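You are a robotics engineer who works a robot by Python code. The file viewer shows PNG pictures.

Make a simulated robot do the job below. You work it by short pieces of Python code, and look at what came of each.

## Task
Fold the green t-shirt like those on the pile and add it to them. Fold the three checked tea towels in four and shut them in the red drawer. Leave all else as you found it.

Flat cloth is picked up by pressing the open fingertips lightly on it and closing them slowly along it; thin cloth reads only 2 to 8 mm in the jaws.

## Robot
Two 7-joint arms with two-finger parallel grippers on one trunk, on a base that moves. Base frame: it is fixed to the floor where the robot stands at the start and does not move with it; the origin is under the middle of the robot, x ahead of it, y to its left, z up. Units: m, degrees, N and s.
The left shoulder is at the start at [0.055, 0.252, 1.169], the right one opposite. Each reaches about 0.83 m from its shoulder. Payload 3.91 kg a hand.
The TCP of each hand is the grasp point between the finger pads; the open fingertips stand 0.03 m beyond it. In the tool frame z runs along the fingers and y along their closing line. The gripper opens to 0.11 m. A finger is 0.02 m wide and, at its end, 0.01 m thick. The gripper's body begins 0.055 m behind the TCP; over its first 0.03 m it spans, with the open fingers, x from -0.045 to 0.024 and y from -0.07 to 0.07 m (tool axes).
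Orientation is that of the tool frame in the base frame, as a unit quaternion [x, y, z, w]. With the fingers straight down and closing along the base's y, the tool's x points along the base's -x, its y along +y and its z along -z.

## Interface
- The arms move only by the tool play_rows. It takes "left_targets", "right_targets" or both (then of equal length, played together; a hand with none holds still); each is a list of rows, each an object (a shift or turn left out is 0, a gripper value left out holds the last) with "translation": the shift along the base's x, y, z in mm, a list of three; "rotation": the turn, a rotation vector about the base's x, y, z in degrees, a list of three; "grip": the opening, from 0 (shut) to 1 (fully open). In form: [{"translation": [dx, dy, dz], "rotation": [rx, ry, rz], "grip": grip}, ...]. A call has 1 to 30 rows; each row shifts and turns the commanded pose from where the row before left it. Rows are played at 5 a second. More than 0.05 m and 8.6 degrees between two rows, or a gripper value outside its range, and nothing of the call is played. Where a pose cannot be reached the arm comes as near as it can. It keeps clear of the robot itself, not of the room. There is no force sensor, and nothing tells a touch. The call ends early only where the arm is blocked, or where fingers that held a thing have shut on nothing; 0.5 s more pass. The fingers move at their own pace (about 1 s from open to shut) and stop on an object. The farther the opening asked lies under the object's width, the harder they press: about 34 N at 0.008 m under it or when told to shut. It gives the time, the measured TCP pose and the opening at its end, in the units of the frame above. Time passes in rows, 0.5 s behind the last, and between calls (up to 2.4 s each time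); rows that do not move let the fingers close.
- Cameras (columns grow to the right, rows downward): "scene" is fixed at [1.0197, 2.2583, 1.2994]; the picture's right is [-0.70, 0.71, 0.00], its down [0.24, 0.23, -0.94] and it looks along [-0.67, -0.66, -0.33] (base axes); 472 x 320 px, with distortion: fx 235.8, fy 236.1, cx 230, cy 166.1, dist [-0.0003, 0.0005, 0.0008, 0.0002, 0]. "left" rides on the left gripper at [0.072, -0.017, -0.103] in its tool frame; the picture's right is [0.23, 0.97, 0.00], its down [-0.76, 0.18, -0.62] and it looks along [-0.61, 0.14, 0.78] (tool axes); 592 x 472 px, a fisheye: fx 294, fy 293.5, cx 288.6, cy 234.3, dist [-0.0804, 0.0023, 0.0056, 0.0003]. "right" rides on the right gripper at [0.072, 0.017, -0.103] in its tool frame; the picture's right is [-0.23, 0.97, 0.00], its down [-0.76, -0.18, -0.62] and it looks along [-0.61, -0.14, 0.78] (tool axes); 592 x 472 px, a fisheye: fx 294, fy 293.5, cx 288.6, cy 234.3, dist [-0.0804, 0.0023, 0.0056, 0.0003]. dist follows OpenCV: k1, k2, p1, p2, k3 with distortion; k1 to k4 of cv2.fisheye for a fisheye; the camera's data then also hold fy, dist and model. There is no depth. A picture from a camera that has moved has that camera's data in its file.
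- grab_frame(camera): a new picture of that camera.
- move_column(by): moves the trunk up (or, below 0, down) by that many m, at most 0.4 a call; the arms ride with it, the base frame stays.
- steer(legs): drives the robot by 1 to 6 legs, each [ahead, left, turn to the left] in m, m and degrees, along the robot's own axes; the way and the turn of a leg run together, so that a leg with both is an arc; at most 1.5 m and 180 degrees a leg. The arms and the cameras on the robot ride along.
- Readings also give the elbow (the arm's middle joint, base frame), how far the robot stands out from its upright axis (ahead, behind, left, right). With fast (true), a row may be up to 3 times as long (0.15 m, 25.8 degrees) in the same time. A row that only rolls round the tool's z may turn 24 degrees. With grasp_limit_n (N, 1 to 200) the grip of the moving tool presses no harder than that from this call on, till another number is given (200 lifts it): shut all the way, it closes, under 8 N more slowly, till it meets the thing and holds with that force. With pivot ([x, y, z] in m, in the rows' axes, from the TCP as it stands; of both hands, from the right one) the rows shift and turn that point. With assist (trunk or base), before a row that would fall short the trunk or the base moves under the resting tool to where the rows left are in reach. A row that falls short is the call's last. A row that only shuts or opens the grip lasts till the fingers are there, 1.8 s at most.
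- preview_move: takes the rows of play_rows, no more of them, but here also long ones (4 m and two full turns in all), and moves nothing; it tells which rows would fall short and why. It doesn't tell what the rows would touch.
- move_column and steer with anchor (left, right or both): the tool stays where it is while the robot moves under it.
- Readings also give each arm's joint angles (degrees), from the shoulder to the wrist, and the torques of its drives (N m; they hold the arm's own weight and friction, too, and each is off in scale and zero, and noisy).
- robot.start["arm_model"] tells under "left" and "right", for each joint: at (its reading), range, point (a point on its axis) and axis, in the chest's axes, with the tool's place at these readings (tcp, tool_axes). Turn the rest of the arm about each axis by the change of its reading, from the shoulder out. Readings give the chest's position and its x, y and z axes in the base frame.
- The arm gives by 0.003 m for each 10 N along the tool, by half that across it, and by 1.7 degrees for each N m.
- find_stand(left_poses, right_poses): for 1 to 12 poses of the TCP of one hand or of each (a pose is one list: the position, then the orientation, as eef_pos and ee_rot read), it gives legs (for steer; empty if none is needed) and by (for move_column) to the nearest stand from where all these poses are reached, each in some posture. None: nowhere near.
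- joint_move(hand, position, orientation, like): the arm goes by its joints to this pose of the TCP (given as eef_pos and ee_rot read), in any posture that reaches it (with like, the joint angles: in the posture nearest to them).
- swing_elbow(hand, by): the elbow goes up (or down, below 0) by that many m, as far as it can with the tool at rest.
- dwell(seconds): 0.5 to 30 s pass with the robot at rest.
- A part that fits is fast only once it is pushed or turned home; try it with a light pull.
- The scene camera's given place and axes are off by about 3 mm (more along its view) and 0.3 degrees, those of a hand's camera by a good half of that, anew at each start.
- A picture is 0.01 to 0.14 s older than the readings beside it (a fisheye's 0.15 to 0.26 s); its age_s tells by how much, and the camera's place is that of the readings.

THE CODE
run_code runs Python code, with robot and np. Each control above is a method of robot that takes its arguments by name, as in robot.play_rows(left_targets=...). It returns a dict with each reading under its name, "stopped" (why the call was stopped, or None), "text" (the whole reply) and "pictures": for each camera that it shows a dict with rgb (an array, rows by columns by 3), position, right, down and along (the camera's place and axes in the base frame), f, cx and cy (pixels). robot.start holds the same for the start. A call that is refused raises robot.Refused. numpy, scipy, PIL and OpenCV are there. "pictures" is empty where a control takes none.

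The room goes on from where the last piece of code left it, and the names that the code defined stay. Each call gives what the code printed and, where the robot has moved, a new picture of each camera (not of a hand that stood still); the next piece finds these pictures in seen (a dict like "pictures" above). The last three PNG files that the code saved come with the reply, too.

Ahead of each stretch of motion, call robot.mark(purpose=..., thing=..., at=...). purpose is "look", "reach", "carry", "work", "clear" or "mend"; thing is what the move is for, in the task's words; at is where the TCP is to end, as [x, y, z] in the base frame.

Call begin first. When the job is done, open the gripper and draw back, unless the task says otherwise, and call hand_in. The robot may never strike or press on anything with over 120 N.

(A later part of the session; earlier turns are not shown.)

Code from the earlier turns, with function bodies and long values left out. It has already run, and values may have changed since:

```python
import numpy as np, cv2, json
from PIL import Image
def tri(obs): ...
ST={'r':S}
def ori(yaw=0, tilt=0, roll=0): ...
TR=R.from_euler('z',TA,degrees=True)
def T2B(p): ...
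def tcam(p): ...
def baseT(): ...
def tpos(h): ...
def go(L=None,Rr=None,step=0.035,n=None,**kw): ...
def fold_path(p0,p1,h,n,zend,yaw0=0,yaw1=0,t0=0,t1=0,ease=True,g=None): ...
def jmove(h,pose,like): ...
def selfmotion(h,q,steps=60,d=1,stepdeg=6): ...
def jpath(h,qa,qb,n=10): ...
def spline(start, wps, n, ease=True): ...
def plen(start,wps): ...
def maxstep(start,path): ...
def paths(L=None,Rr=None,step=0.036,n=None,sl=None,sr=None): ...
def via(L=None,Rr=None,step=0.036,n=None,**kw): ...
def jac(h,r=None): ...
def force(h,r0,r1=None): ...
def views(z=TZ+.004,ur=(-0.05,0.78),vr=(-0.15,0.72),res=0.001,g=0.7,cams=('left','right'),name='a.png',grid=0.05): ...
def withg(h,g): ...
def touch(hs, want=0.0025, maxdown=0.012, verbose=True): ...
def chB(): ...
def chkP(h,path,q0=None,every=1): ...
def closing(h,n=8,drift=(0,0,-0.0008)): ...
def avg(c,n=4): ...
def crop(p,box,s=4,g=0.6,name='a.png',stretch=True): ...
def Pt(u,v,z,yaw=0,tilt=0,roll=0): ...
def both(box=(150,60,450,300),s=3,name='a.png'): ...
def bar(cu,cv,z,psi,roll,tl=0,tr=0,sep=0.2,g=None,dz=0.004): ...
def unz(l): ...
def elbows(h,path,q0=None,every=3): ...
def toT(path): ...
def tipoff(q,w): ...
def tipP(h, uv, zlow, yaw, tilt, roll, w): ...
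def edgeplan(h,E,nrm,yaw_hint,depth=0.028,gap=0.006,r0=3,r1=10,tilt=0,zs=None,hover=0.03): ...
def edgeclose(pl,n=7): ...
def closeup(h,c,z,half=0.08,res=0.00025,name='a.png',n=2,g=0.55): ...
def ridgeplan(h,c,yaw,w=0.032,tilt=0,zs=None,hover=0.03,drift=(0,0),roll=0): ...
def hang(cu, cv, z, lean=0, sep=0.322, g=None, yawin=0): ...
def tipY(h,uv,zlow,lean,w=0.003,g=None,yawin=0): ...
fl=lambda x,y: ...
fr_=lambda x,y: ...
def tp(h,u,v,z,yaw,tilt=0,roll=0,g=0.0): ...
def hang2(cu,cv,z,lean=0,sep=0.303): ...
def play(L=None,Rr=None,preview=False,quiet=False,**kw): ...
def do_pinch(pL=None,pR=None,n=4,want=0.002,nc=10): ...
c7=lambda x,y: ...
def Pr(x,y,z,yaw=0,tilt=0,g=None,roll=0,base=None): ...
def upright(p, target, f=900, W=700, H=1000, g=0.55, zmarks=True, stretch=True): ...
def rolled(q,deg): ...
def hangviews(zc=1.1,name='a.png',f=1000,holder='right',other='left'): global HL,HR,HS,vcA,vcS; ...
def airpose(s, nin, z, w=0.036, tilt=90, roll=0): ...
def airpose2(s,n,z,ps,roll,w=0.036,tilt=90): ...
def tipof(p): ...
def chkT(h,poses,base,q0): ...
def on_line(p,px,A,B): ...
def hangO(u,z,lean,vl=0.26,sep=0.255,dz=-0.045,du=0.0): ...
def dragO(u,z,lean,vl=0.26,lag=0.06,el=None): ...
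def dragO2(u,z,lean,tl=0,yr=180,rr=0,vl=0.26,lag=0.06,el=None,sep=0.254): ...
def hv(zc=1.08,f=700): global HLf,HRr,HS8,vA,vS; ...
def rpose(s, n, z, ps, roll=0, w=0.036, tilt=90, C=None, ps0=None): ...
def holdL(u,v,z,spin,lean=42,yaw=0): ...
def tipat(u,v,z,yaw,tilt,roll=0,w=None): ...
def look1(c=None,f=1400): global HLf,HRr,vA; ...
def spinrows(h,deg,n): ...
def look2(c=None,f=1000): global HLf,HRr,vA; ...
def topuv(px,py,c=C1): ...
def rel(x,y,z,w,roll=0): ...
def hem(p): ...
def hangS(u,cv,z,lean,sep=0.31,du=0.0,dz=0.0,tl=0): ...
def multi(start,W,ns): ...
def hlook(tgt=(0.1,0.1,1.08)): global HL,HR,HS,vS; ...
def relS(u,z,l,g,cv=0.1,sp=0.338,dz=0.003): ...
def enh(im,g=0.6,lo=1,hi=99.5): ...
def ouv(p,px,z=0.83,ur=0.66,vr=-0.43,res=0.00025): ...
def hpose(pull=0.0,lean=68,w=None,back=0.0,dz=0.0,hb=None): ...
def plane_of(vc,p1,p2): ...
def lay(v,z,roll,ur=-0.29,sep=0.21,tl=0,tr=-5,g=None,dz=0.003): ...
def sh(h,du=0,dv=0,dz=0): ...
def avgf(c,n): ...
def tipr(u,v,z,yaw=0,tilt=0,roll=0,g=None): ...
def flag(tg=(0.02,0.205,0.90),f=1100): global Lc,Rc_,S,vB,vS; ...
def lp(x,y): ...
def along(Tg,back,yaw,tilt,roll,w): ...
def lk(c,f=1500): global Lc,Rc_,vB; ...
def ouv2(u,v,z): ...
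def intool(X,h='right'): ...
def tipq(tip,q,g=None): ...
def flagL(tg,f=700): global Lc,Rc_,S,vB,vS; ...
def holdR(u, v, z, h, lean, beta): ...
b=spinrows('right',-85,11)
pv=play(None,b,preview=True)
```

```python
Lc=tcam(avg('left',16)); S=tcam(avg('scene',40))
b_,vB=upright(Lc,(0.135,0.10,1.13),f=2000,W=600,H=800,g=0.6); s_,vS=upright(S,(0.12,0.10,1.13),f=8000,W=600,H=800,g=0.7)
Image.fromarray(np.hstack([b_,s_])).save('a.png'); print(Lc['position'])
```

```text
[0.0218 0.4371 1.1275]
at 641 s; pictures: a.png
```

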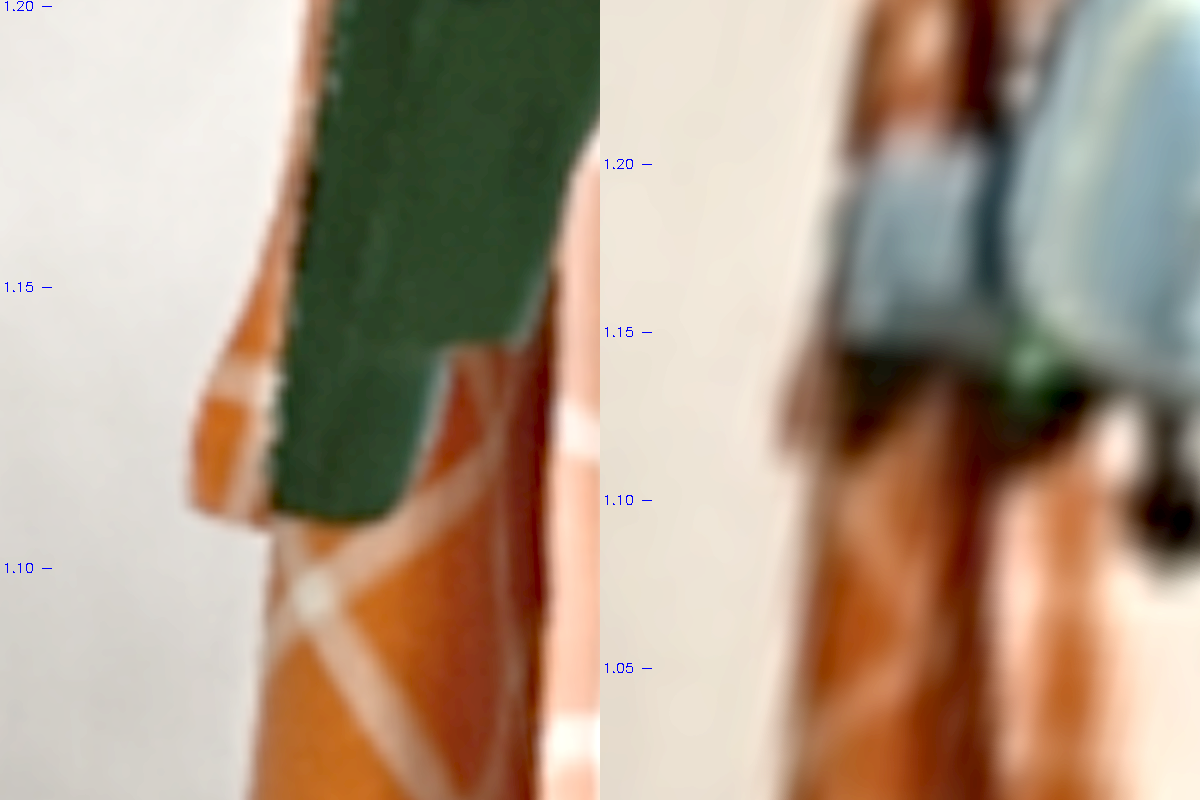

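```python
print(tri([(vB,(190,508)),(vS,(178,462))]))
b=spinrows('right',-65,9)
a,_=paths([tipr(0.10,0.255,1.14,-80,66,0,0.036)],None,n=9)
pv=play(a,b,preview=True); print(pv['text'][:500])
if 'every row' in pv['text']: r=play(a,b)
```

```text
(array([0.1567, 0.0982, 1.1108]), [0.00036425977334923006, 0.00036425977334945785])
PREVIEW every row is in reach
every row is in reach
t=644.1 stopped=None base=[0.2457, 0.1785, -28.6] chest=[0.2761, 0.1629, 1.1781]
 left p=[0.7282 0.0917 1.1521] w=0.0369 q=[113.8, 68.1, -79.0, 125.3, 107.4, -33.9, -11.2] elbow=[0.687, 0.565, 1.1769] err=[-0.8  0.3 -0.1]
 right p=[ 0.6627 -0.1138  1.4247] w=0.0021 q=[157.2, 1.9, -81.4, 36.4, 110.4, -115.5, -49.1] elbow=[0.389, -0.1637, 1.4049] err=[ 0.1 -0.3  0.6]
at 644 s; pictures: scene, right, left
```

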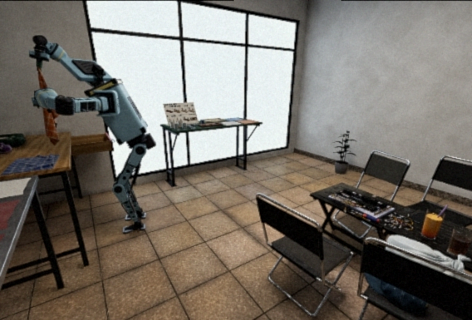

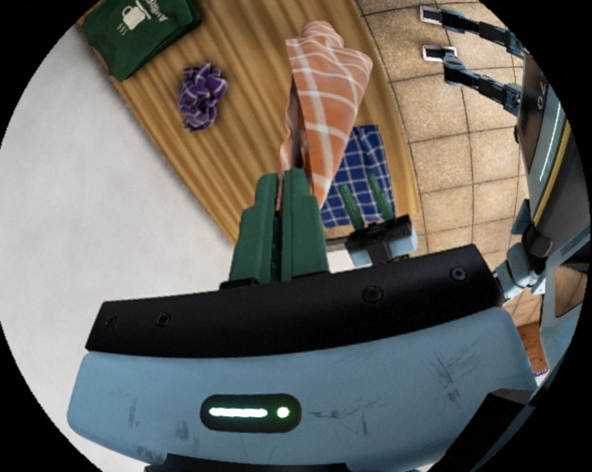

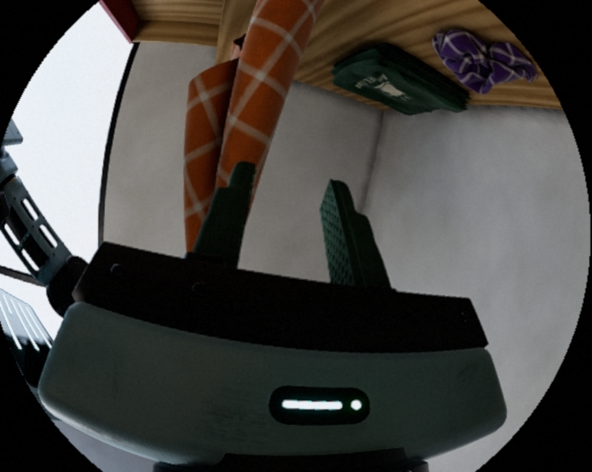

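```python
flagL((0.10,0.12,1.11),f=1100)
```

```text
at 646 s; pictures: a.png, b.png
```

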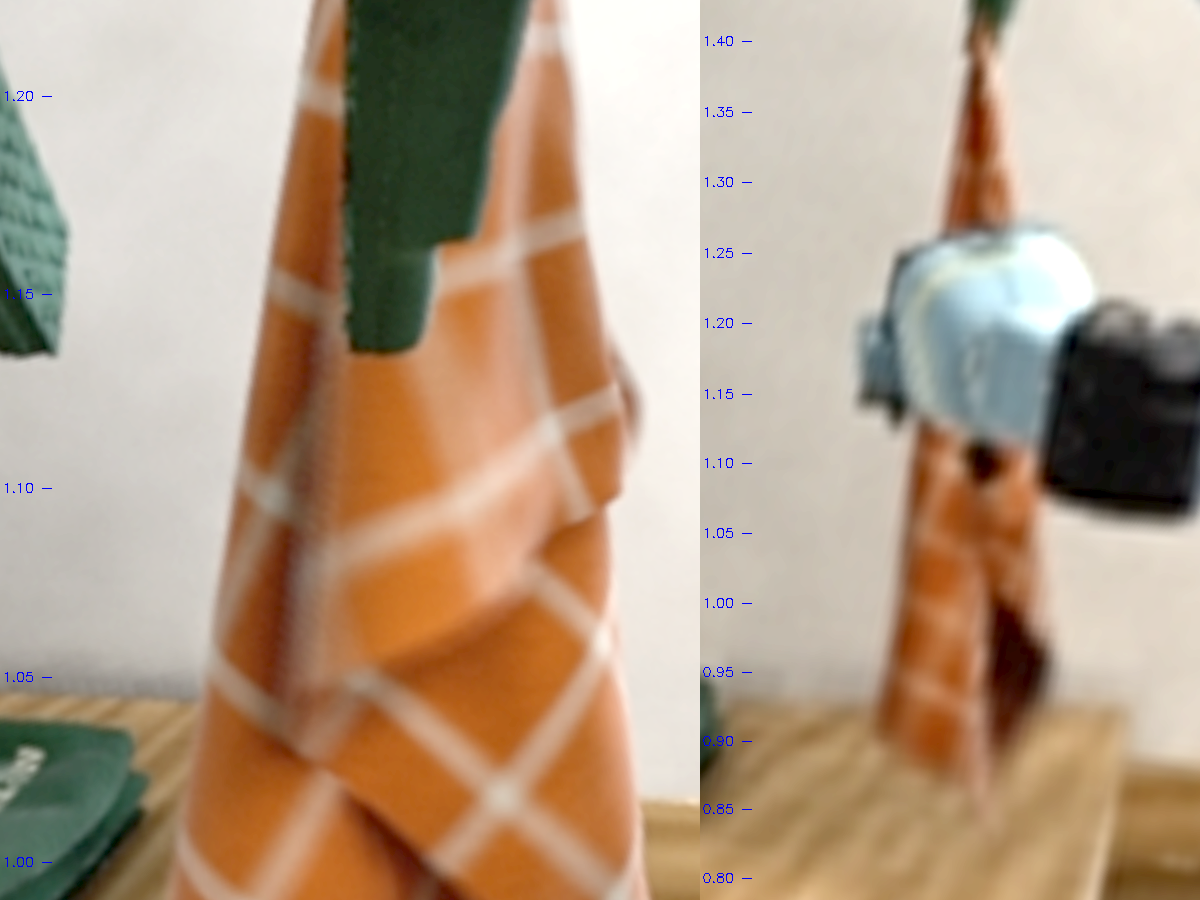

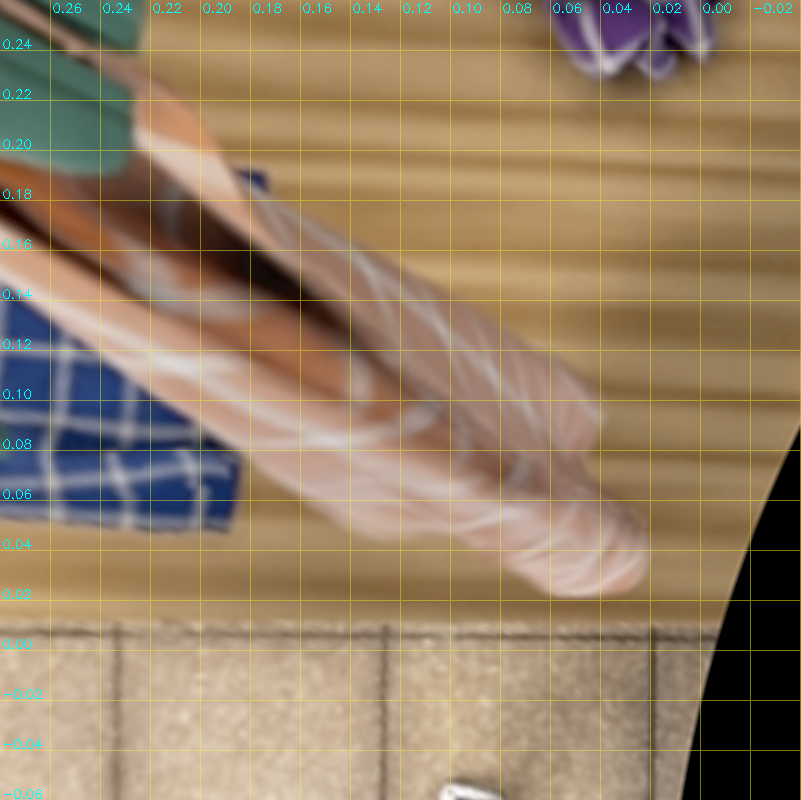

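```python
b=spinrows('right',85,14)
a,_=paths([tipr(0.195,0.205,1.145,-112,66,0,0.036)],None,n=14)
pv=play(a,b,preview=True); print(pv['text'][:500])
if 'every row' in pv['text']: r=play(a,b)
```

```text
PREVIEW every row is in reach
every row is in reach
t=652.1 stopped=None base=[0.2457, 0.1785, -28.6] chest=[0.276, 0.163, 1.1769]
 left p=[0.8241 0.0178 1.1573] w=0.0369 q=[108.7, 37.6, -69.1, 70.4, 139.6, -75.1, -64.9] elbow=[0.7449, 0.4009, 1.1561] err=[-1.   0.7  0.1]
 right p=[ 0.6624 -0.1138  1.4244] w=0.0021 q=[159.2, 1.7, -87.0, 35.6, 115.4, -114.2, 34.8] elbow=[0.386, -0.1599, 1.409] err=[-0.2 -0.3  0.3]
at 652 s; pictures: scene, right, left
```

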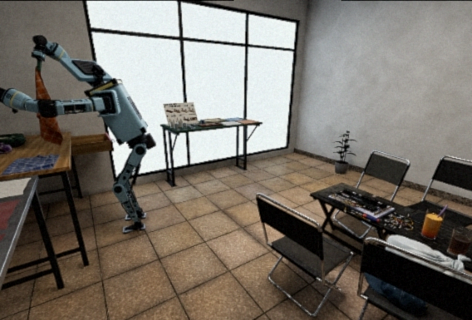

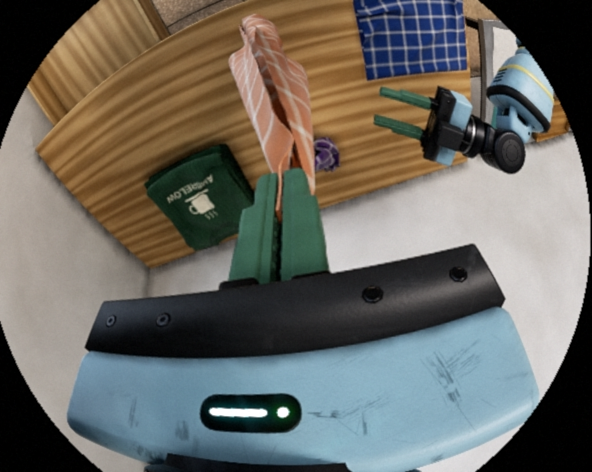

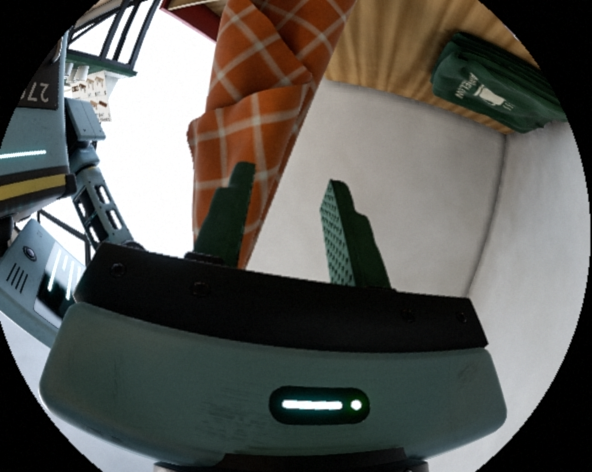

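```python
flagL((0.14,0.09,1.11),f=1100)
```

```text
at 652 s; pictures: a.png, b.png
```

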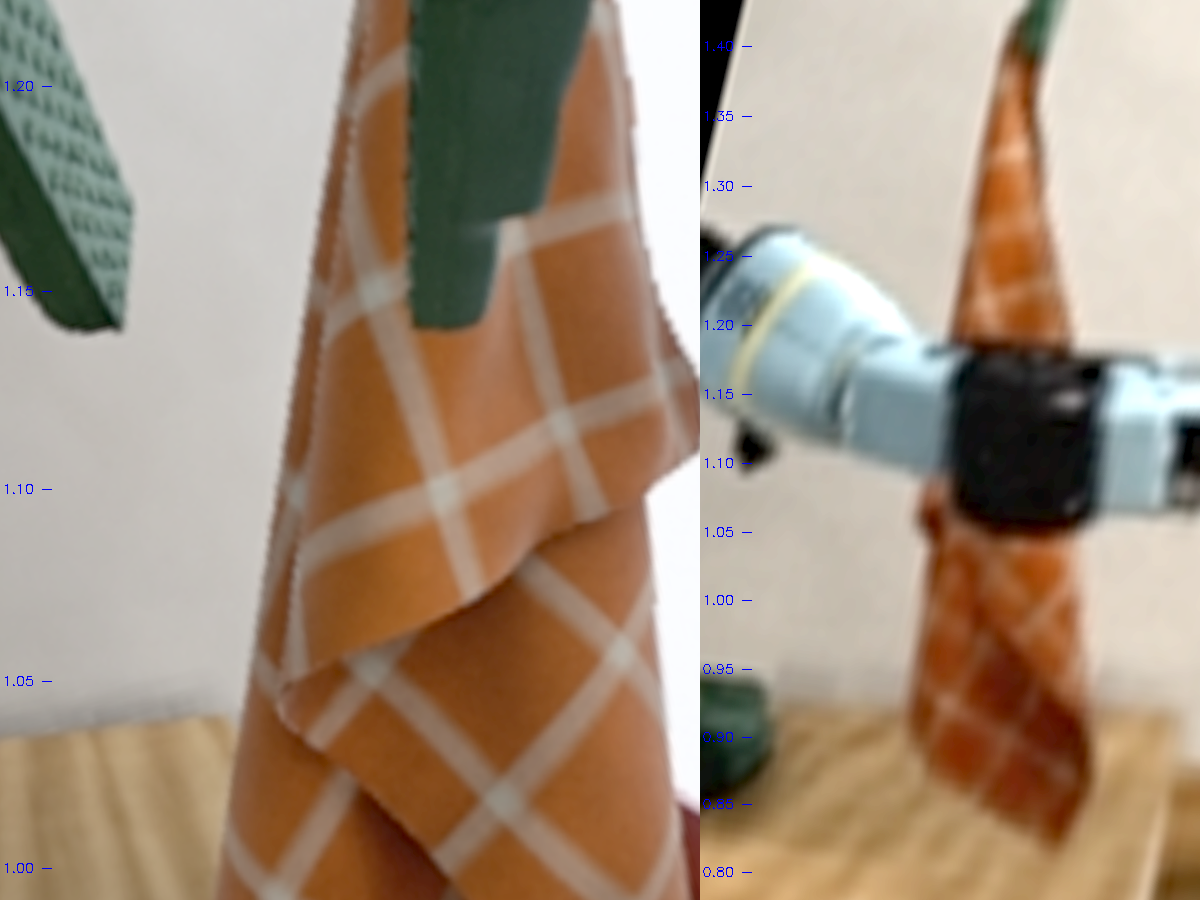

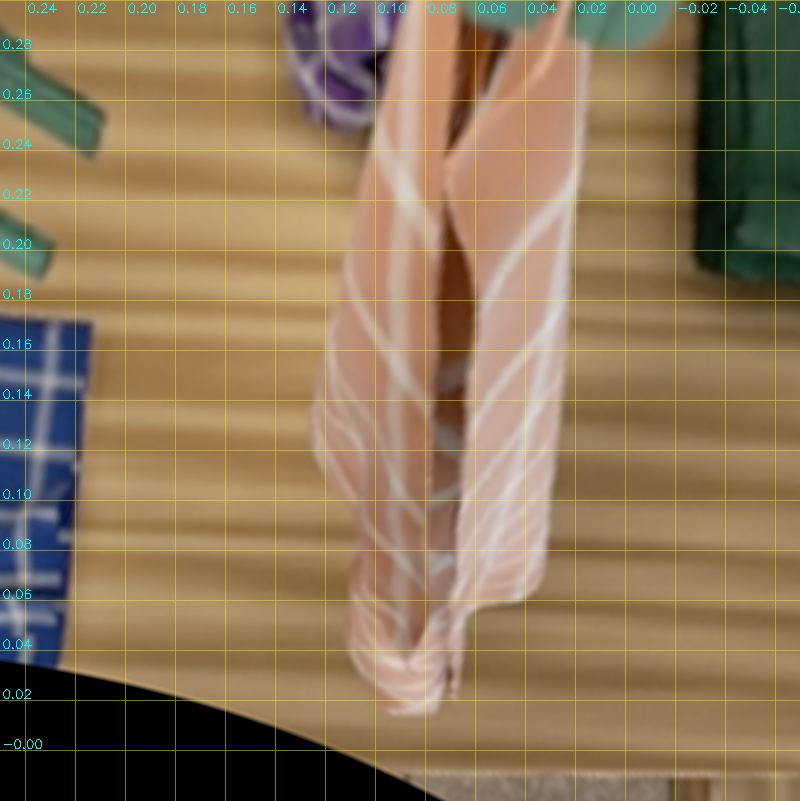

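```python
b=spinrows('right',72,14)
a,_=paths([tipr(0.085,0.245,1.145,-76,66,0,0.036)],None,n=14)
pv=play(a,b,preview=True); print(pv['text'][:500])
if 'every row' in pv['text']: r=play(a,b)
```

```text
PREVIEW every row is in reach
every row is in reach
t=655.5 stopped=None base=[0.2457, 0.1785, -28.6] chest=[0.276, 0.1627, 1.1776]
 left p=[0.7091 0.0861 1.1572] w=0.0369 q=[122.0, 68.0, -86.4, 131.0, 93.5, -30.7, 7.1] elbow=[0.6861, 0.5648, 1.1943] err=[-1.1  1.1 -0. ]
 right p=[ 0.6623 -0.1139  1.4243] w=0.0021 q=[161.2, 2.0, -94.1, 36.2, 122.1, -111.8, 105.9] elbow=[0.3791, -0.159, 1.4149] err=[-0.3 -0.4  0.2]
at 655 s; pictures: scene, right, left
```

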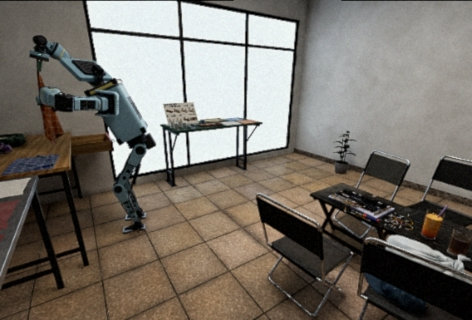

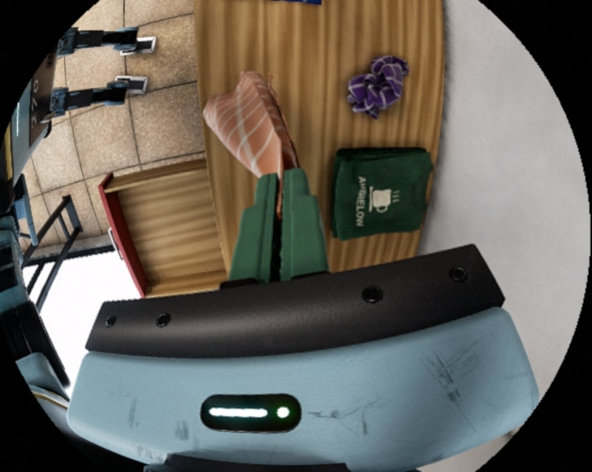

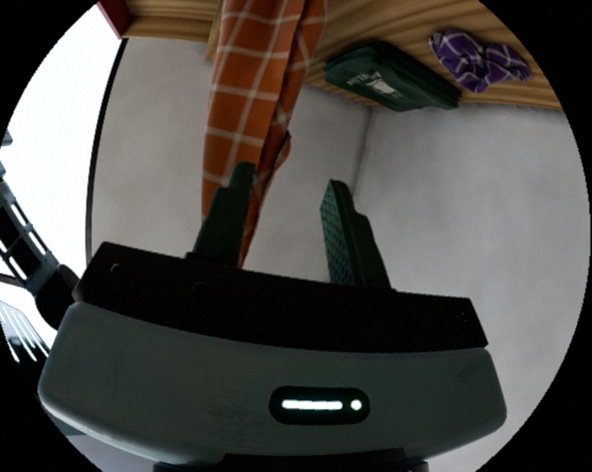

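```python
flagL((0.08,0.12,1.11),f=1100)
```

```text
at 657 s; pictures: a.png, b.png
```

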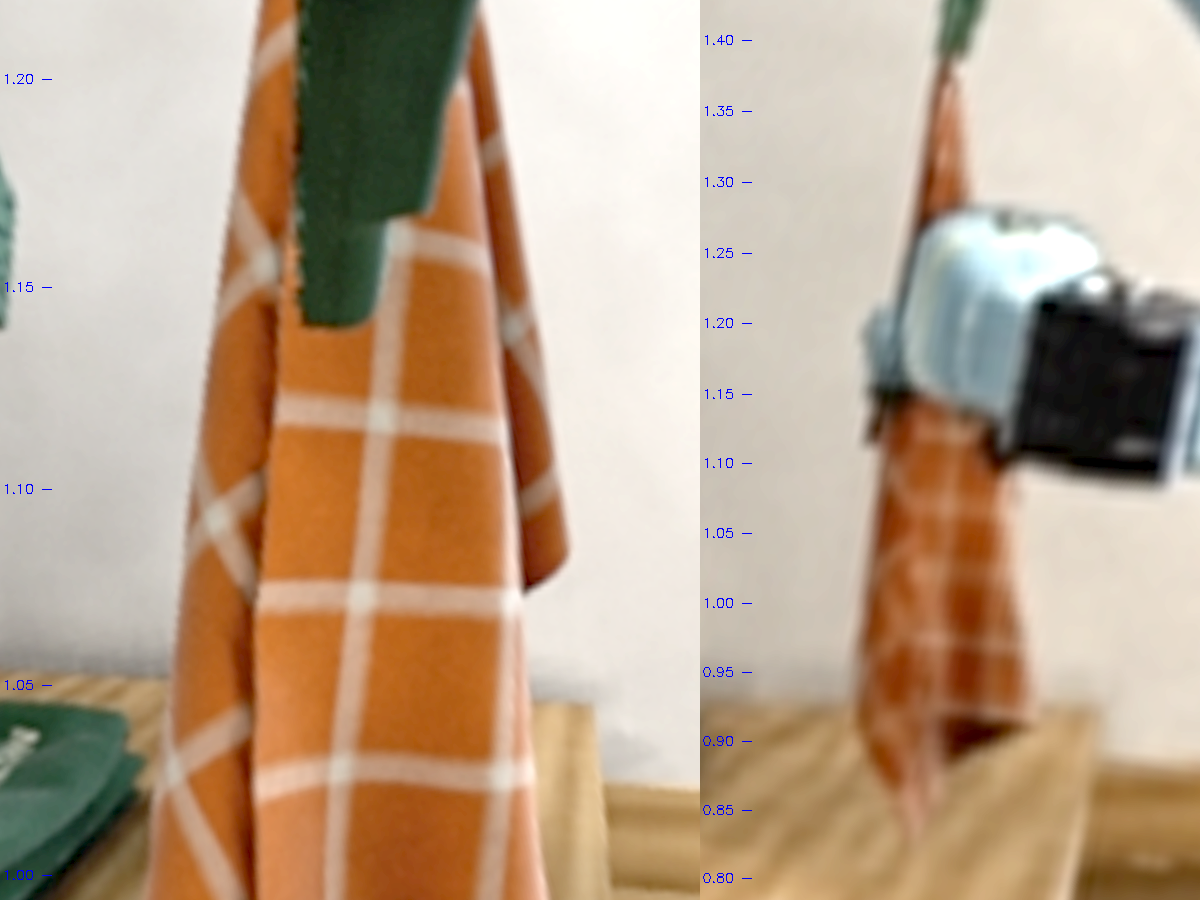

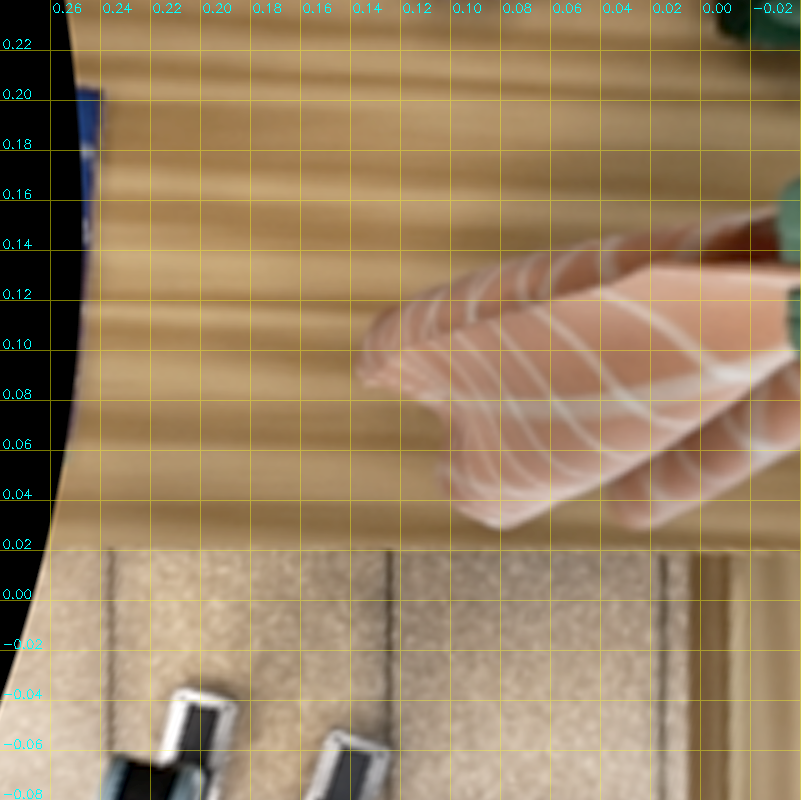

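```python
b=spinrows('right',-90,16)
a,_=paths([tipr(0.20,0.185,1.145,-115,66,0,0.036)],None,n=16)
pv=play(a,b,preview=True); print(pv['text'][:500])
if 'every row' in pv['text']: r=play(a,b)
```

```text
PREVIEW every row is in reach
every row is in reach
t=663.4 stopped=None base=[0.2457, 0.1785, -28.6] chest=[0.276, 0.1625, 1.1775]
 left p=[ 0.8261 -0.0037  1.1568] w=0.0369 q=[110.5, 32.6, -71.3, 63.2, 141.3, -78.3, -68.7] elbow=[0.7461, 0.371, 1.1639] err=[-0.7  0.7 -0.4]
 right p=[ 0.6618 -0.1138  1.4244] w=0.0021 q=[159.3, 2.1, -87.7, 36.4, 116.2, -113.7, 17.2] elbow=[0.384, -0.162, 1.4099] err=[-0.8 -0.3  0.3]
at 663 s; pictures: scene, right, left
```

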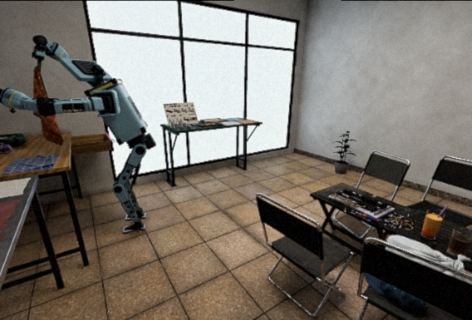

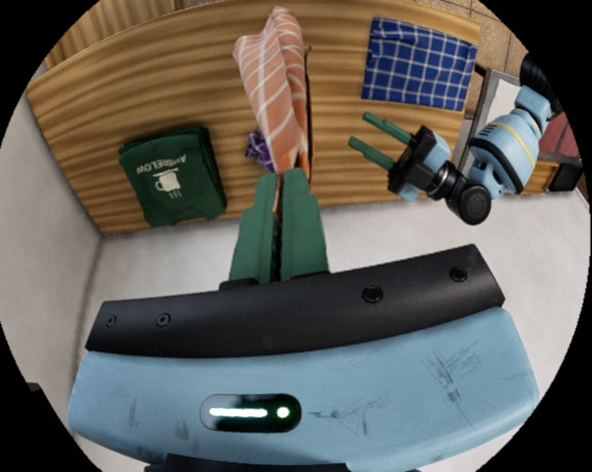

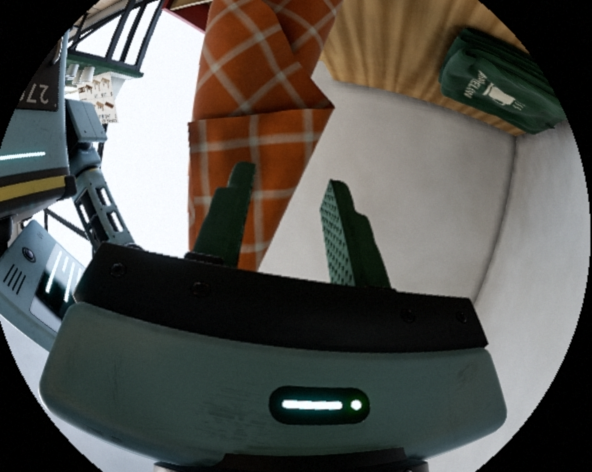

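```python
flagL((0.15,0.095,1.11),f=1100)
```

```text
at 665 s; pictures: a.png, b.png
```

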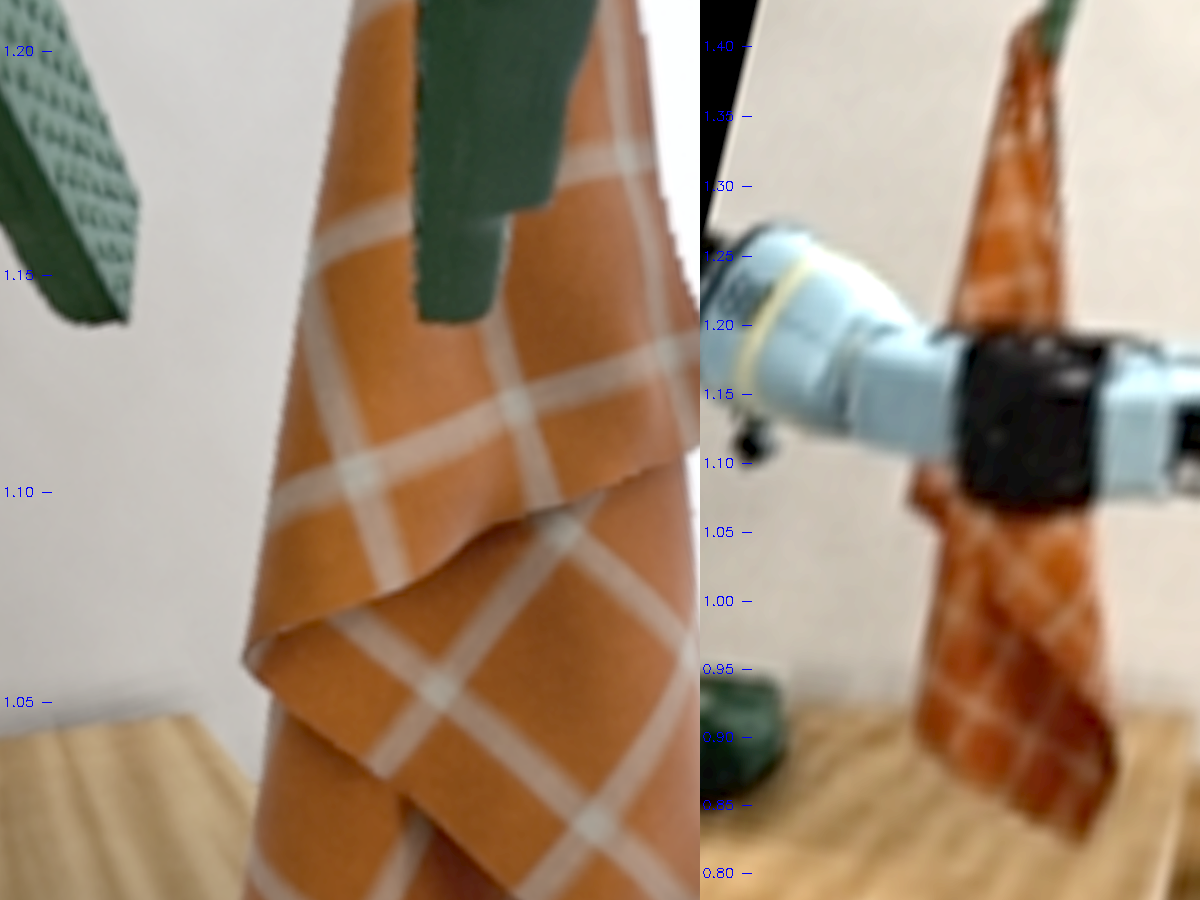

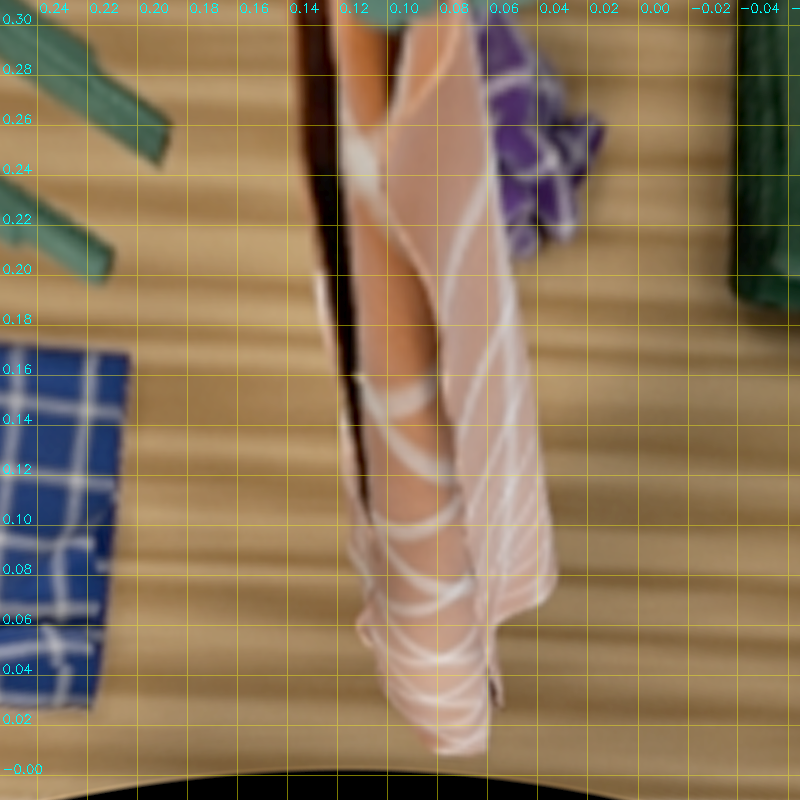

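```python
base=tuple(baseT())
chkT('right',[holdR(0.12,0.09,1.39,0,20,185),holdR(0.16,0.11,1.39,-5,30,172)],base,ST['r']['right_joint angles'])
chkT('left',[tipr(0.13,0.27,1.14,-75,66),tipr(0.08,0.22,1.14,-35,66),tipr(0.06,0.17,1.145,-10,66),tipr(0.125,0.155,1.12,-10,66)],base,ST['r']['left_joint angles'])
chkT('left',[tipr(0.05,0.125,1.145,0,66),tipr(0.02,0.12,1.145,0,66)],base,[120,40,-85,130,20,-70,60])
Rr=[holdR(0.12,0.09,1.39,0,21,185),holdR(0.16,0.11,1.39,-5,30,172)]
L=[tipr(0.17,0.26,1.14,-85,66,0,0.036),tipr(0.10,0.25,1.135,-45,66,0,0.036),tipr(0.065,0.19,1.135,-14,66,0,0.036)]
a,b=paths(L,Rr,n=20); print(len(a))
pv=play(a,b,preview=True); print(pv['text'][:700])
```

```text
right [0.11  0.089 1.418] [ 159.   -3.  -91.   32.  112. -107.   26.] e=0.2mm 0.0deg elbow [-0.18 -0.01  1.41]
right [0.145 0.112 1.416] [159.  -7. -94.  32. 107. -98.  31.] e=0.1mm 0.0deg elbow [-0.17  0.01  1.4 ]
left [0.123 0.296 1.152] [120.  69. -86. 123. 106. -31. -10.] e=0.3mm 0.0deg elbow [-0.05  0.74  1.19]
left [0.058 0.236 1.152] [123.  43. -83. 141.  41. -82.  83.] e=14.8mm 1.7deg elbow [0.03 0.61 1.22]
left [0.033 0.175 1.157] [ 135.   14.  -93.  131.   49. -111.  115.] e=0.1mm 0.0deg elbow [0.03 0.46 1.29]
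left [0.098 0.16  1.132] [ 132.   17.  -99.  122.   41. -101.  109.] e=0.2mm 0.0deg elbow [0.04 0.47 1.27]
left [0.023 0.125 1.157] [ 143.   -0.  -99.  116.   61. -111.  125.] e=0.1mm 0.0deg elbow [-0.    0.38  1.33]
left [-0.007  0.12   1.157] [ 146.   -4.  -99.  117.   66. -112.  130.] e=0.0mm 0.0deg elbow [-0.02  0.36  1.34]
20
PREVIEW left hand would fall short: row 14, 15, 16 (row 14: joint 4 at its end (1 is at the shoulder); short by 0.008 m and 4.0 degrees; the last pose is in reach with the trunk moved by -0.05 m; with assist the robot looks for a place from which the rows are in reach)
left hand would fall short: row 14, 15, 16 (row 14: joint 4 at its end (1 is at the shoulder); short by 0.008 m and 4.0 degrees; the last pose is in reach with the trunk moved by -0.05 m; with assist the robot looks for a place from which the rows are in reach)
at 665 s; pictures: scene
```

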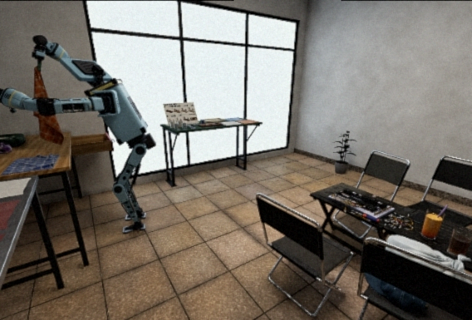

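```python
L=[tipr(0.18,0.26,1.14,-85,66,0,0.036),tipr(0.155,0.265,1.13,-48,64,0,0.036),tipr(0.10,0.215,1.13,-20,65,0,0.036),tipr(0.055,0.17,1.135,-10,66,0,0.036)]
a,b=paths(L,Rr,n=19); print(len(a))
pv=play(a,b,preview=True); print(pv['text'][:700])
if 'every row' in pv['text']: r=play(a,b)
```

```text
19
PREVIEW every row is in reach
every row is in reach
t=669.9 stopped=None base=[0.2457, 0.1785, -28.6] chest=[0.2755, 0.1632, 1.1797]
 left p=[0.6397 0.001  1.1473] w=0.0369 q=[132.4, 13.0, -93.6, 131.2, 47.4, -113.0, 115.3] elbow=[0.709, 0.2671, 1.2792] err=[-0.3 -0.4  0.1]
 right p=[ 0.7403 -0.0851  1.4167] w=0.0021 q=[158.5, -7.0, -92.3, 32.5, 105.0, -98.2, 31.0] elbow=[0.408, -0.1149, 1.403] err=[-0.3  0.2  0.7]
at 670 s; pictures: scene, right, left
```

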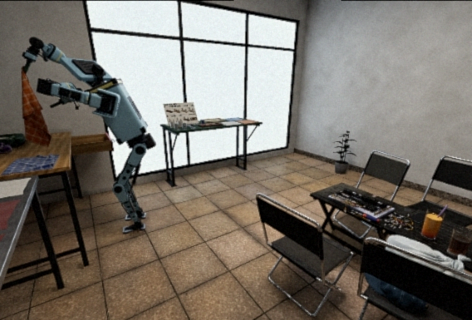

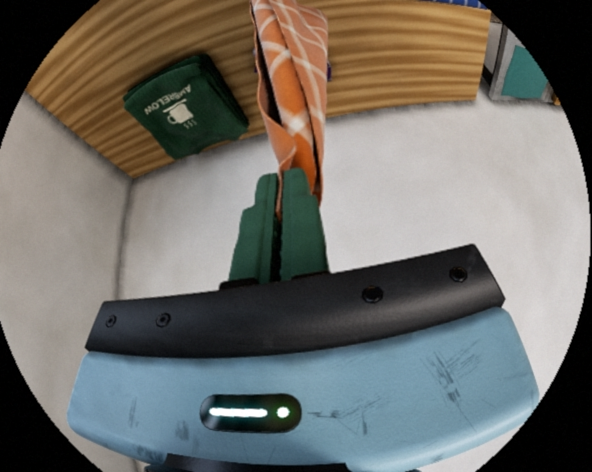

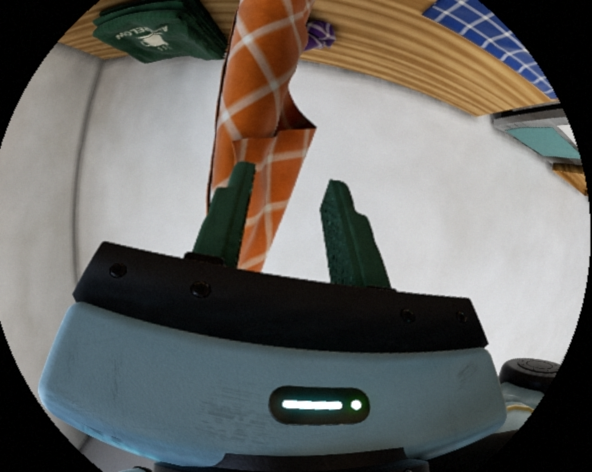

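```python
flagL((0.13,0.15,1.11),f=900)
```

```text
at 672 s; pictures: a.png, b.png
```

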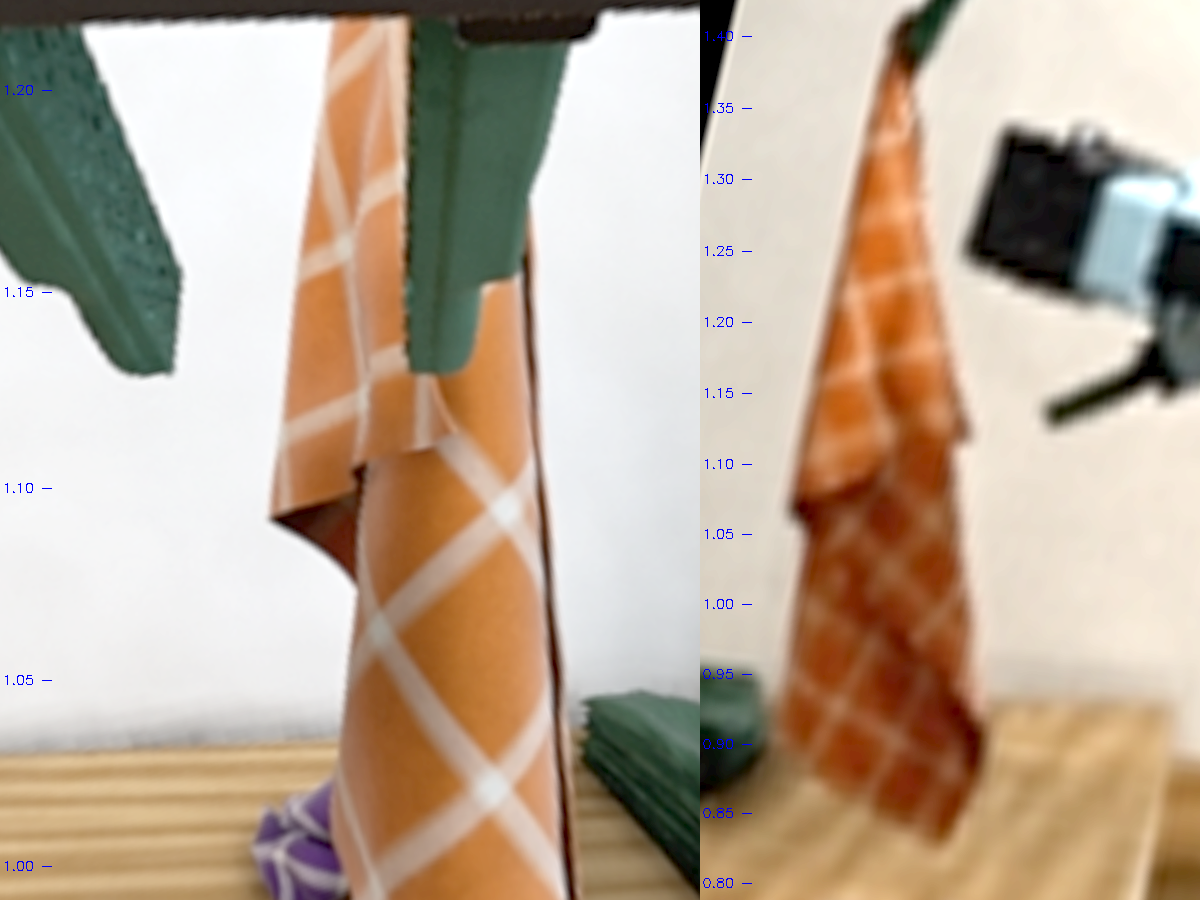

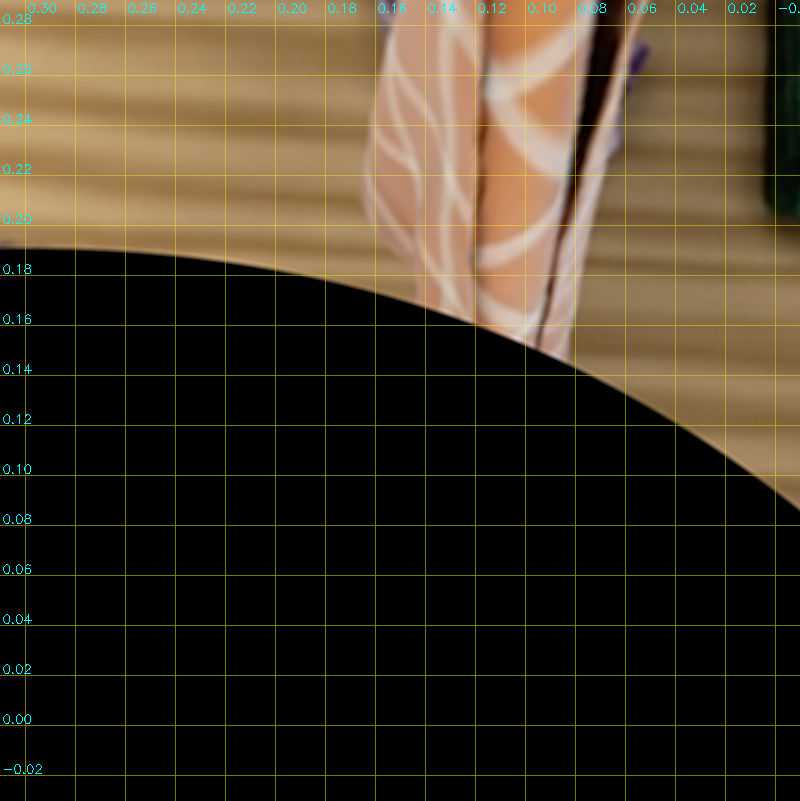

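```python
X,e=tri([(vB,(457,432)),(vS,(272,440))]); print(X,e)
Lc=tcam(avg('left',20)); S=tcam(avg('scene',40))
b_,vB=upright(Lc,X,f=2200,W=700,H=800,g=0.7); s_,vS=upright(S,X,f=9000,W=600,H=800,g=0.7)
Image.fromarray(np.hstack([b_,s_])).save('a.png'); print(Lc['position'])
```

```text
[0.1166 0.1253 1.1151] [0.00011410383530696437, 0.00011410383530675262]
[-0.098   0.1791  1.124 ]
at 672 s; pictures: a.png
```

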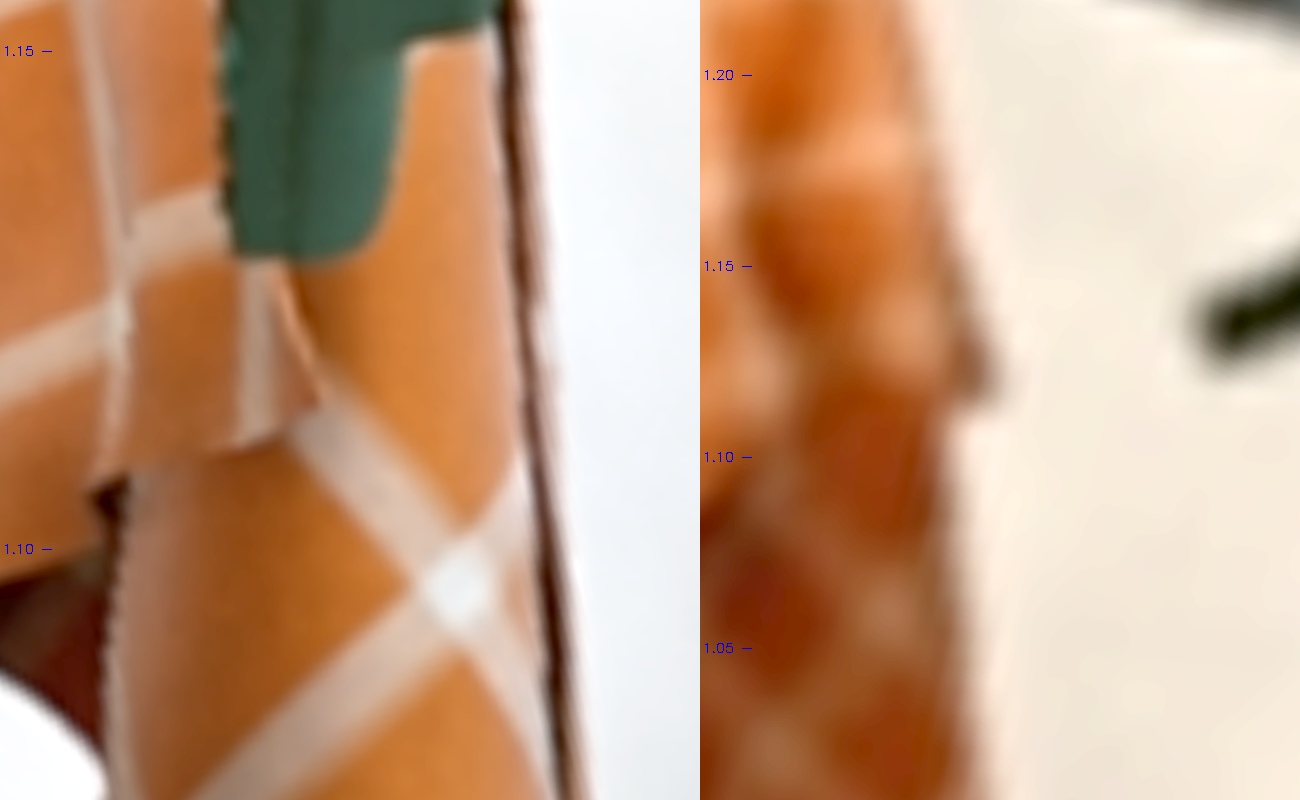

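```python
def lpad(u,v,z,yaw,tilt,roll=0,w=0.036,side=-1):
    q=rolled(ori(yaw,tilt),roll); c=np.array([u,v,z])-q.apply([0,side*w/2,0.03]); return (T2B(c),TR*q,w/0.11)
vB0=vB; X0px=(325,402)
L=[lpad(0.092,0.120,1.134,-8,72)]
a,_=paths(L,None,n=5)
pv=play(a+[lpad(0.124,0.127,1.127,-8,72),lpad(0.147,0.152,1.121,-8,72)],None,preview=True); print(pv['text'][:400])
if 'every row' in pv['text']:
    robot.mark(purpose='mend',thing='orange checked tea towel: take the second corner',at=list(map(float,T2B([0.12,0.17,1.13]))))
    r=play(a,None)
    Lc=tcam(avg('left',16)); S=tcam(avg('scene',40))
    b_,vB=upright(Lc,X,f=1800,W=700,H=800,g=0.7); s_,vS=upright(S,X,f=9000,W=600,H=800,g=0.7)
    Image.fromarray(np.hstack([b_,s_])).save('a.png'); print(Lc['position'])
```

```text
PREVIEW every row is in reach
every row is in reach
t=673.3 stopped=None base=[0.2457, 0.1785, -28.6] chest=[0.276, 0.1631, 1.1783]
 left p=[ 0.6693 -0.0389  1.1432] w=0.0369 q=[141.4, 7.4, -106.6, 122.1, 45.8, -103.1, 121.3] elbow=[0.6809, 0.2459, 1.32] err=[-0.8  0.2 -0.1]
 right p=[ 0.7403 -0.085   1.4166] w=0.0021 q=[158.7, -7.2, -92.3, 32.0, 105.0, -98.4, 30.7] elbow=[0.4078, -0.1141, 1.402] err=[-0.3  0.3  0.6]
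[-0.0573  0.1424  1.1068]
at 673 s; pictures: scene, left, a.png
```

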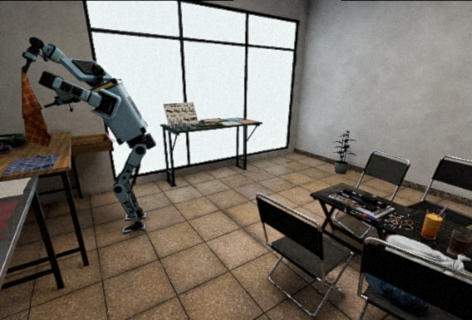

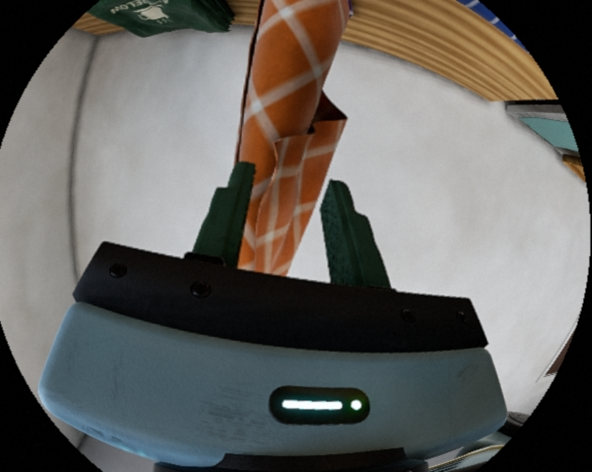

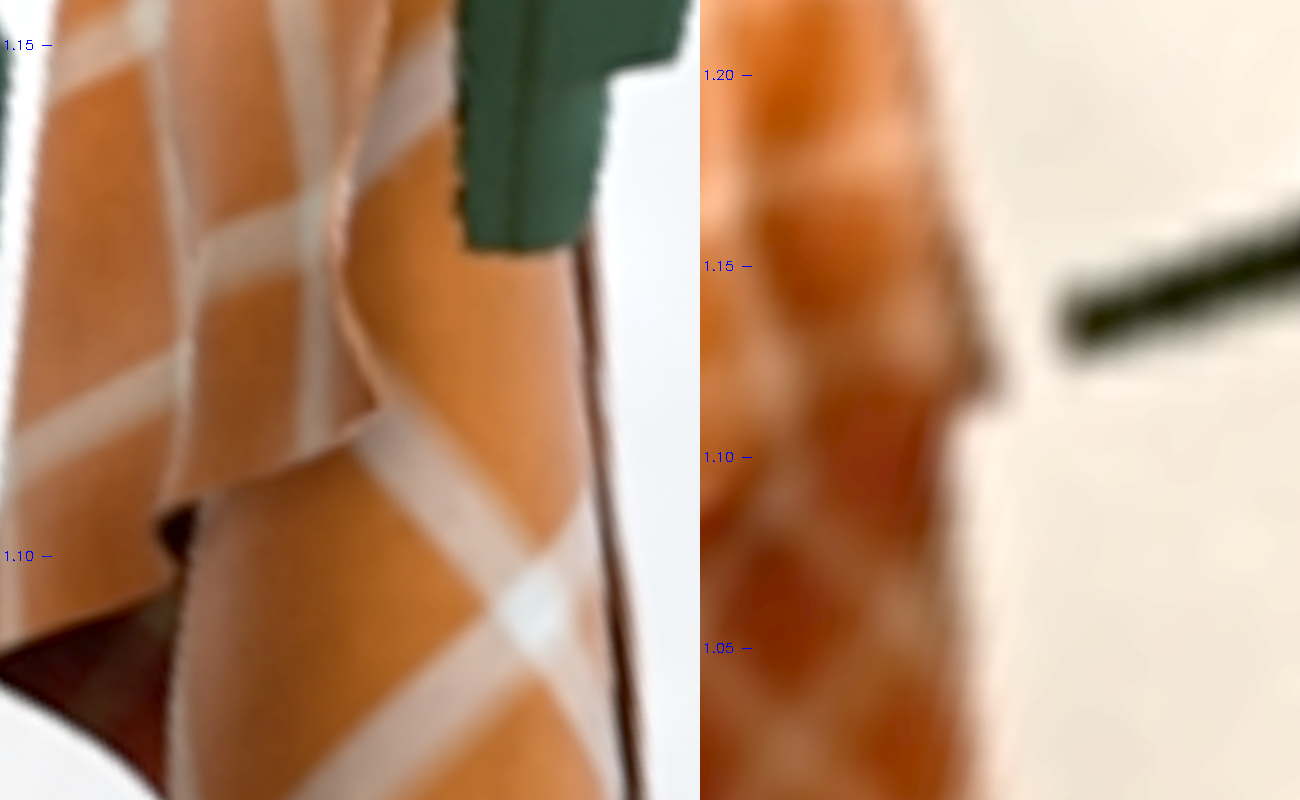

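```python
for k,p1,p2 in[('corner',(325,402),(385,405)),('hemstripe',(255,440),(315,447)),('stripe2',(110,475),(172,503)),('bulgeX',(458,595),(535,615)),('bulge stripe top',(300,428),(365,438))]:
    Xk,e=tri([(vB0,p1),(vB,p2)]); print(k,Xk,np.round(e,4))
```

```text
corner [0.1502 0.1189 1.1149] [0.0016 0.0016]
hemstripe [0.1545 0.1265 1.1102] [0.0014 0.0014]
stripe2 [0.1667 0.1426 1.1045] [0.0002 0.0002]
bulgeX [0.1686 0.0974 1.0892] [0.0014 0.0014]
bulge stripe top [0.158  0.1203 1.1113] [0.0015 0.0015]
at 673 s; pictures: none, as the robot has not moved
```

```python
vB1=vB
a,_=paths([lpad(0.123,0.118,1.129,-8,72)],None,n=4)
r=play(a,None,quiet=True)
def lkL(X,f=1800):
    global Lc,S,vB,vS
    Lc=tcam(avg('left',16)); S=tcam(avg('scene',40))
    b_,vB=upright(Lc,X,f=f,W=700,H=800,g=0.7); s_,vS=upright(S,X,f=9000,W=600,H=800,g=0.7)
    Image.fromarray(np.hstack([b_,s_])).save('a.png'); print(Lc['position'])
lkL([0.13,0.122,1.115])
```

```text
[-0.0258  0.1406  1.102 ]
at 675 s; pictures: scene, left, a.png
```

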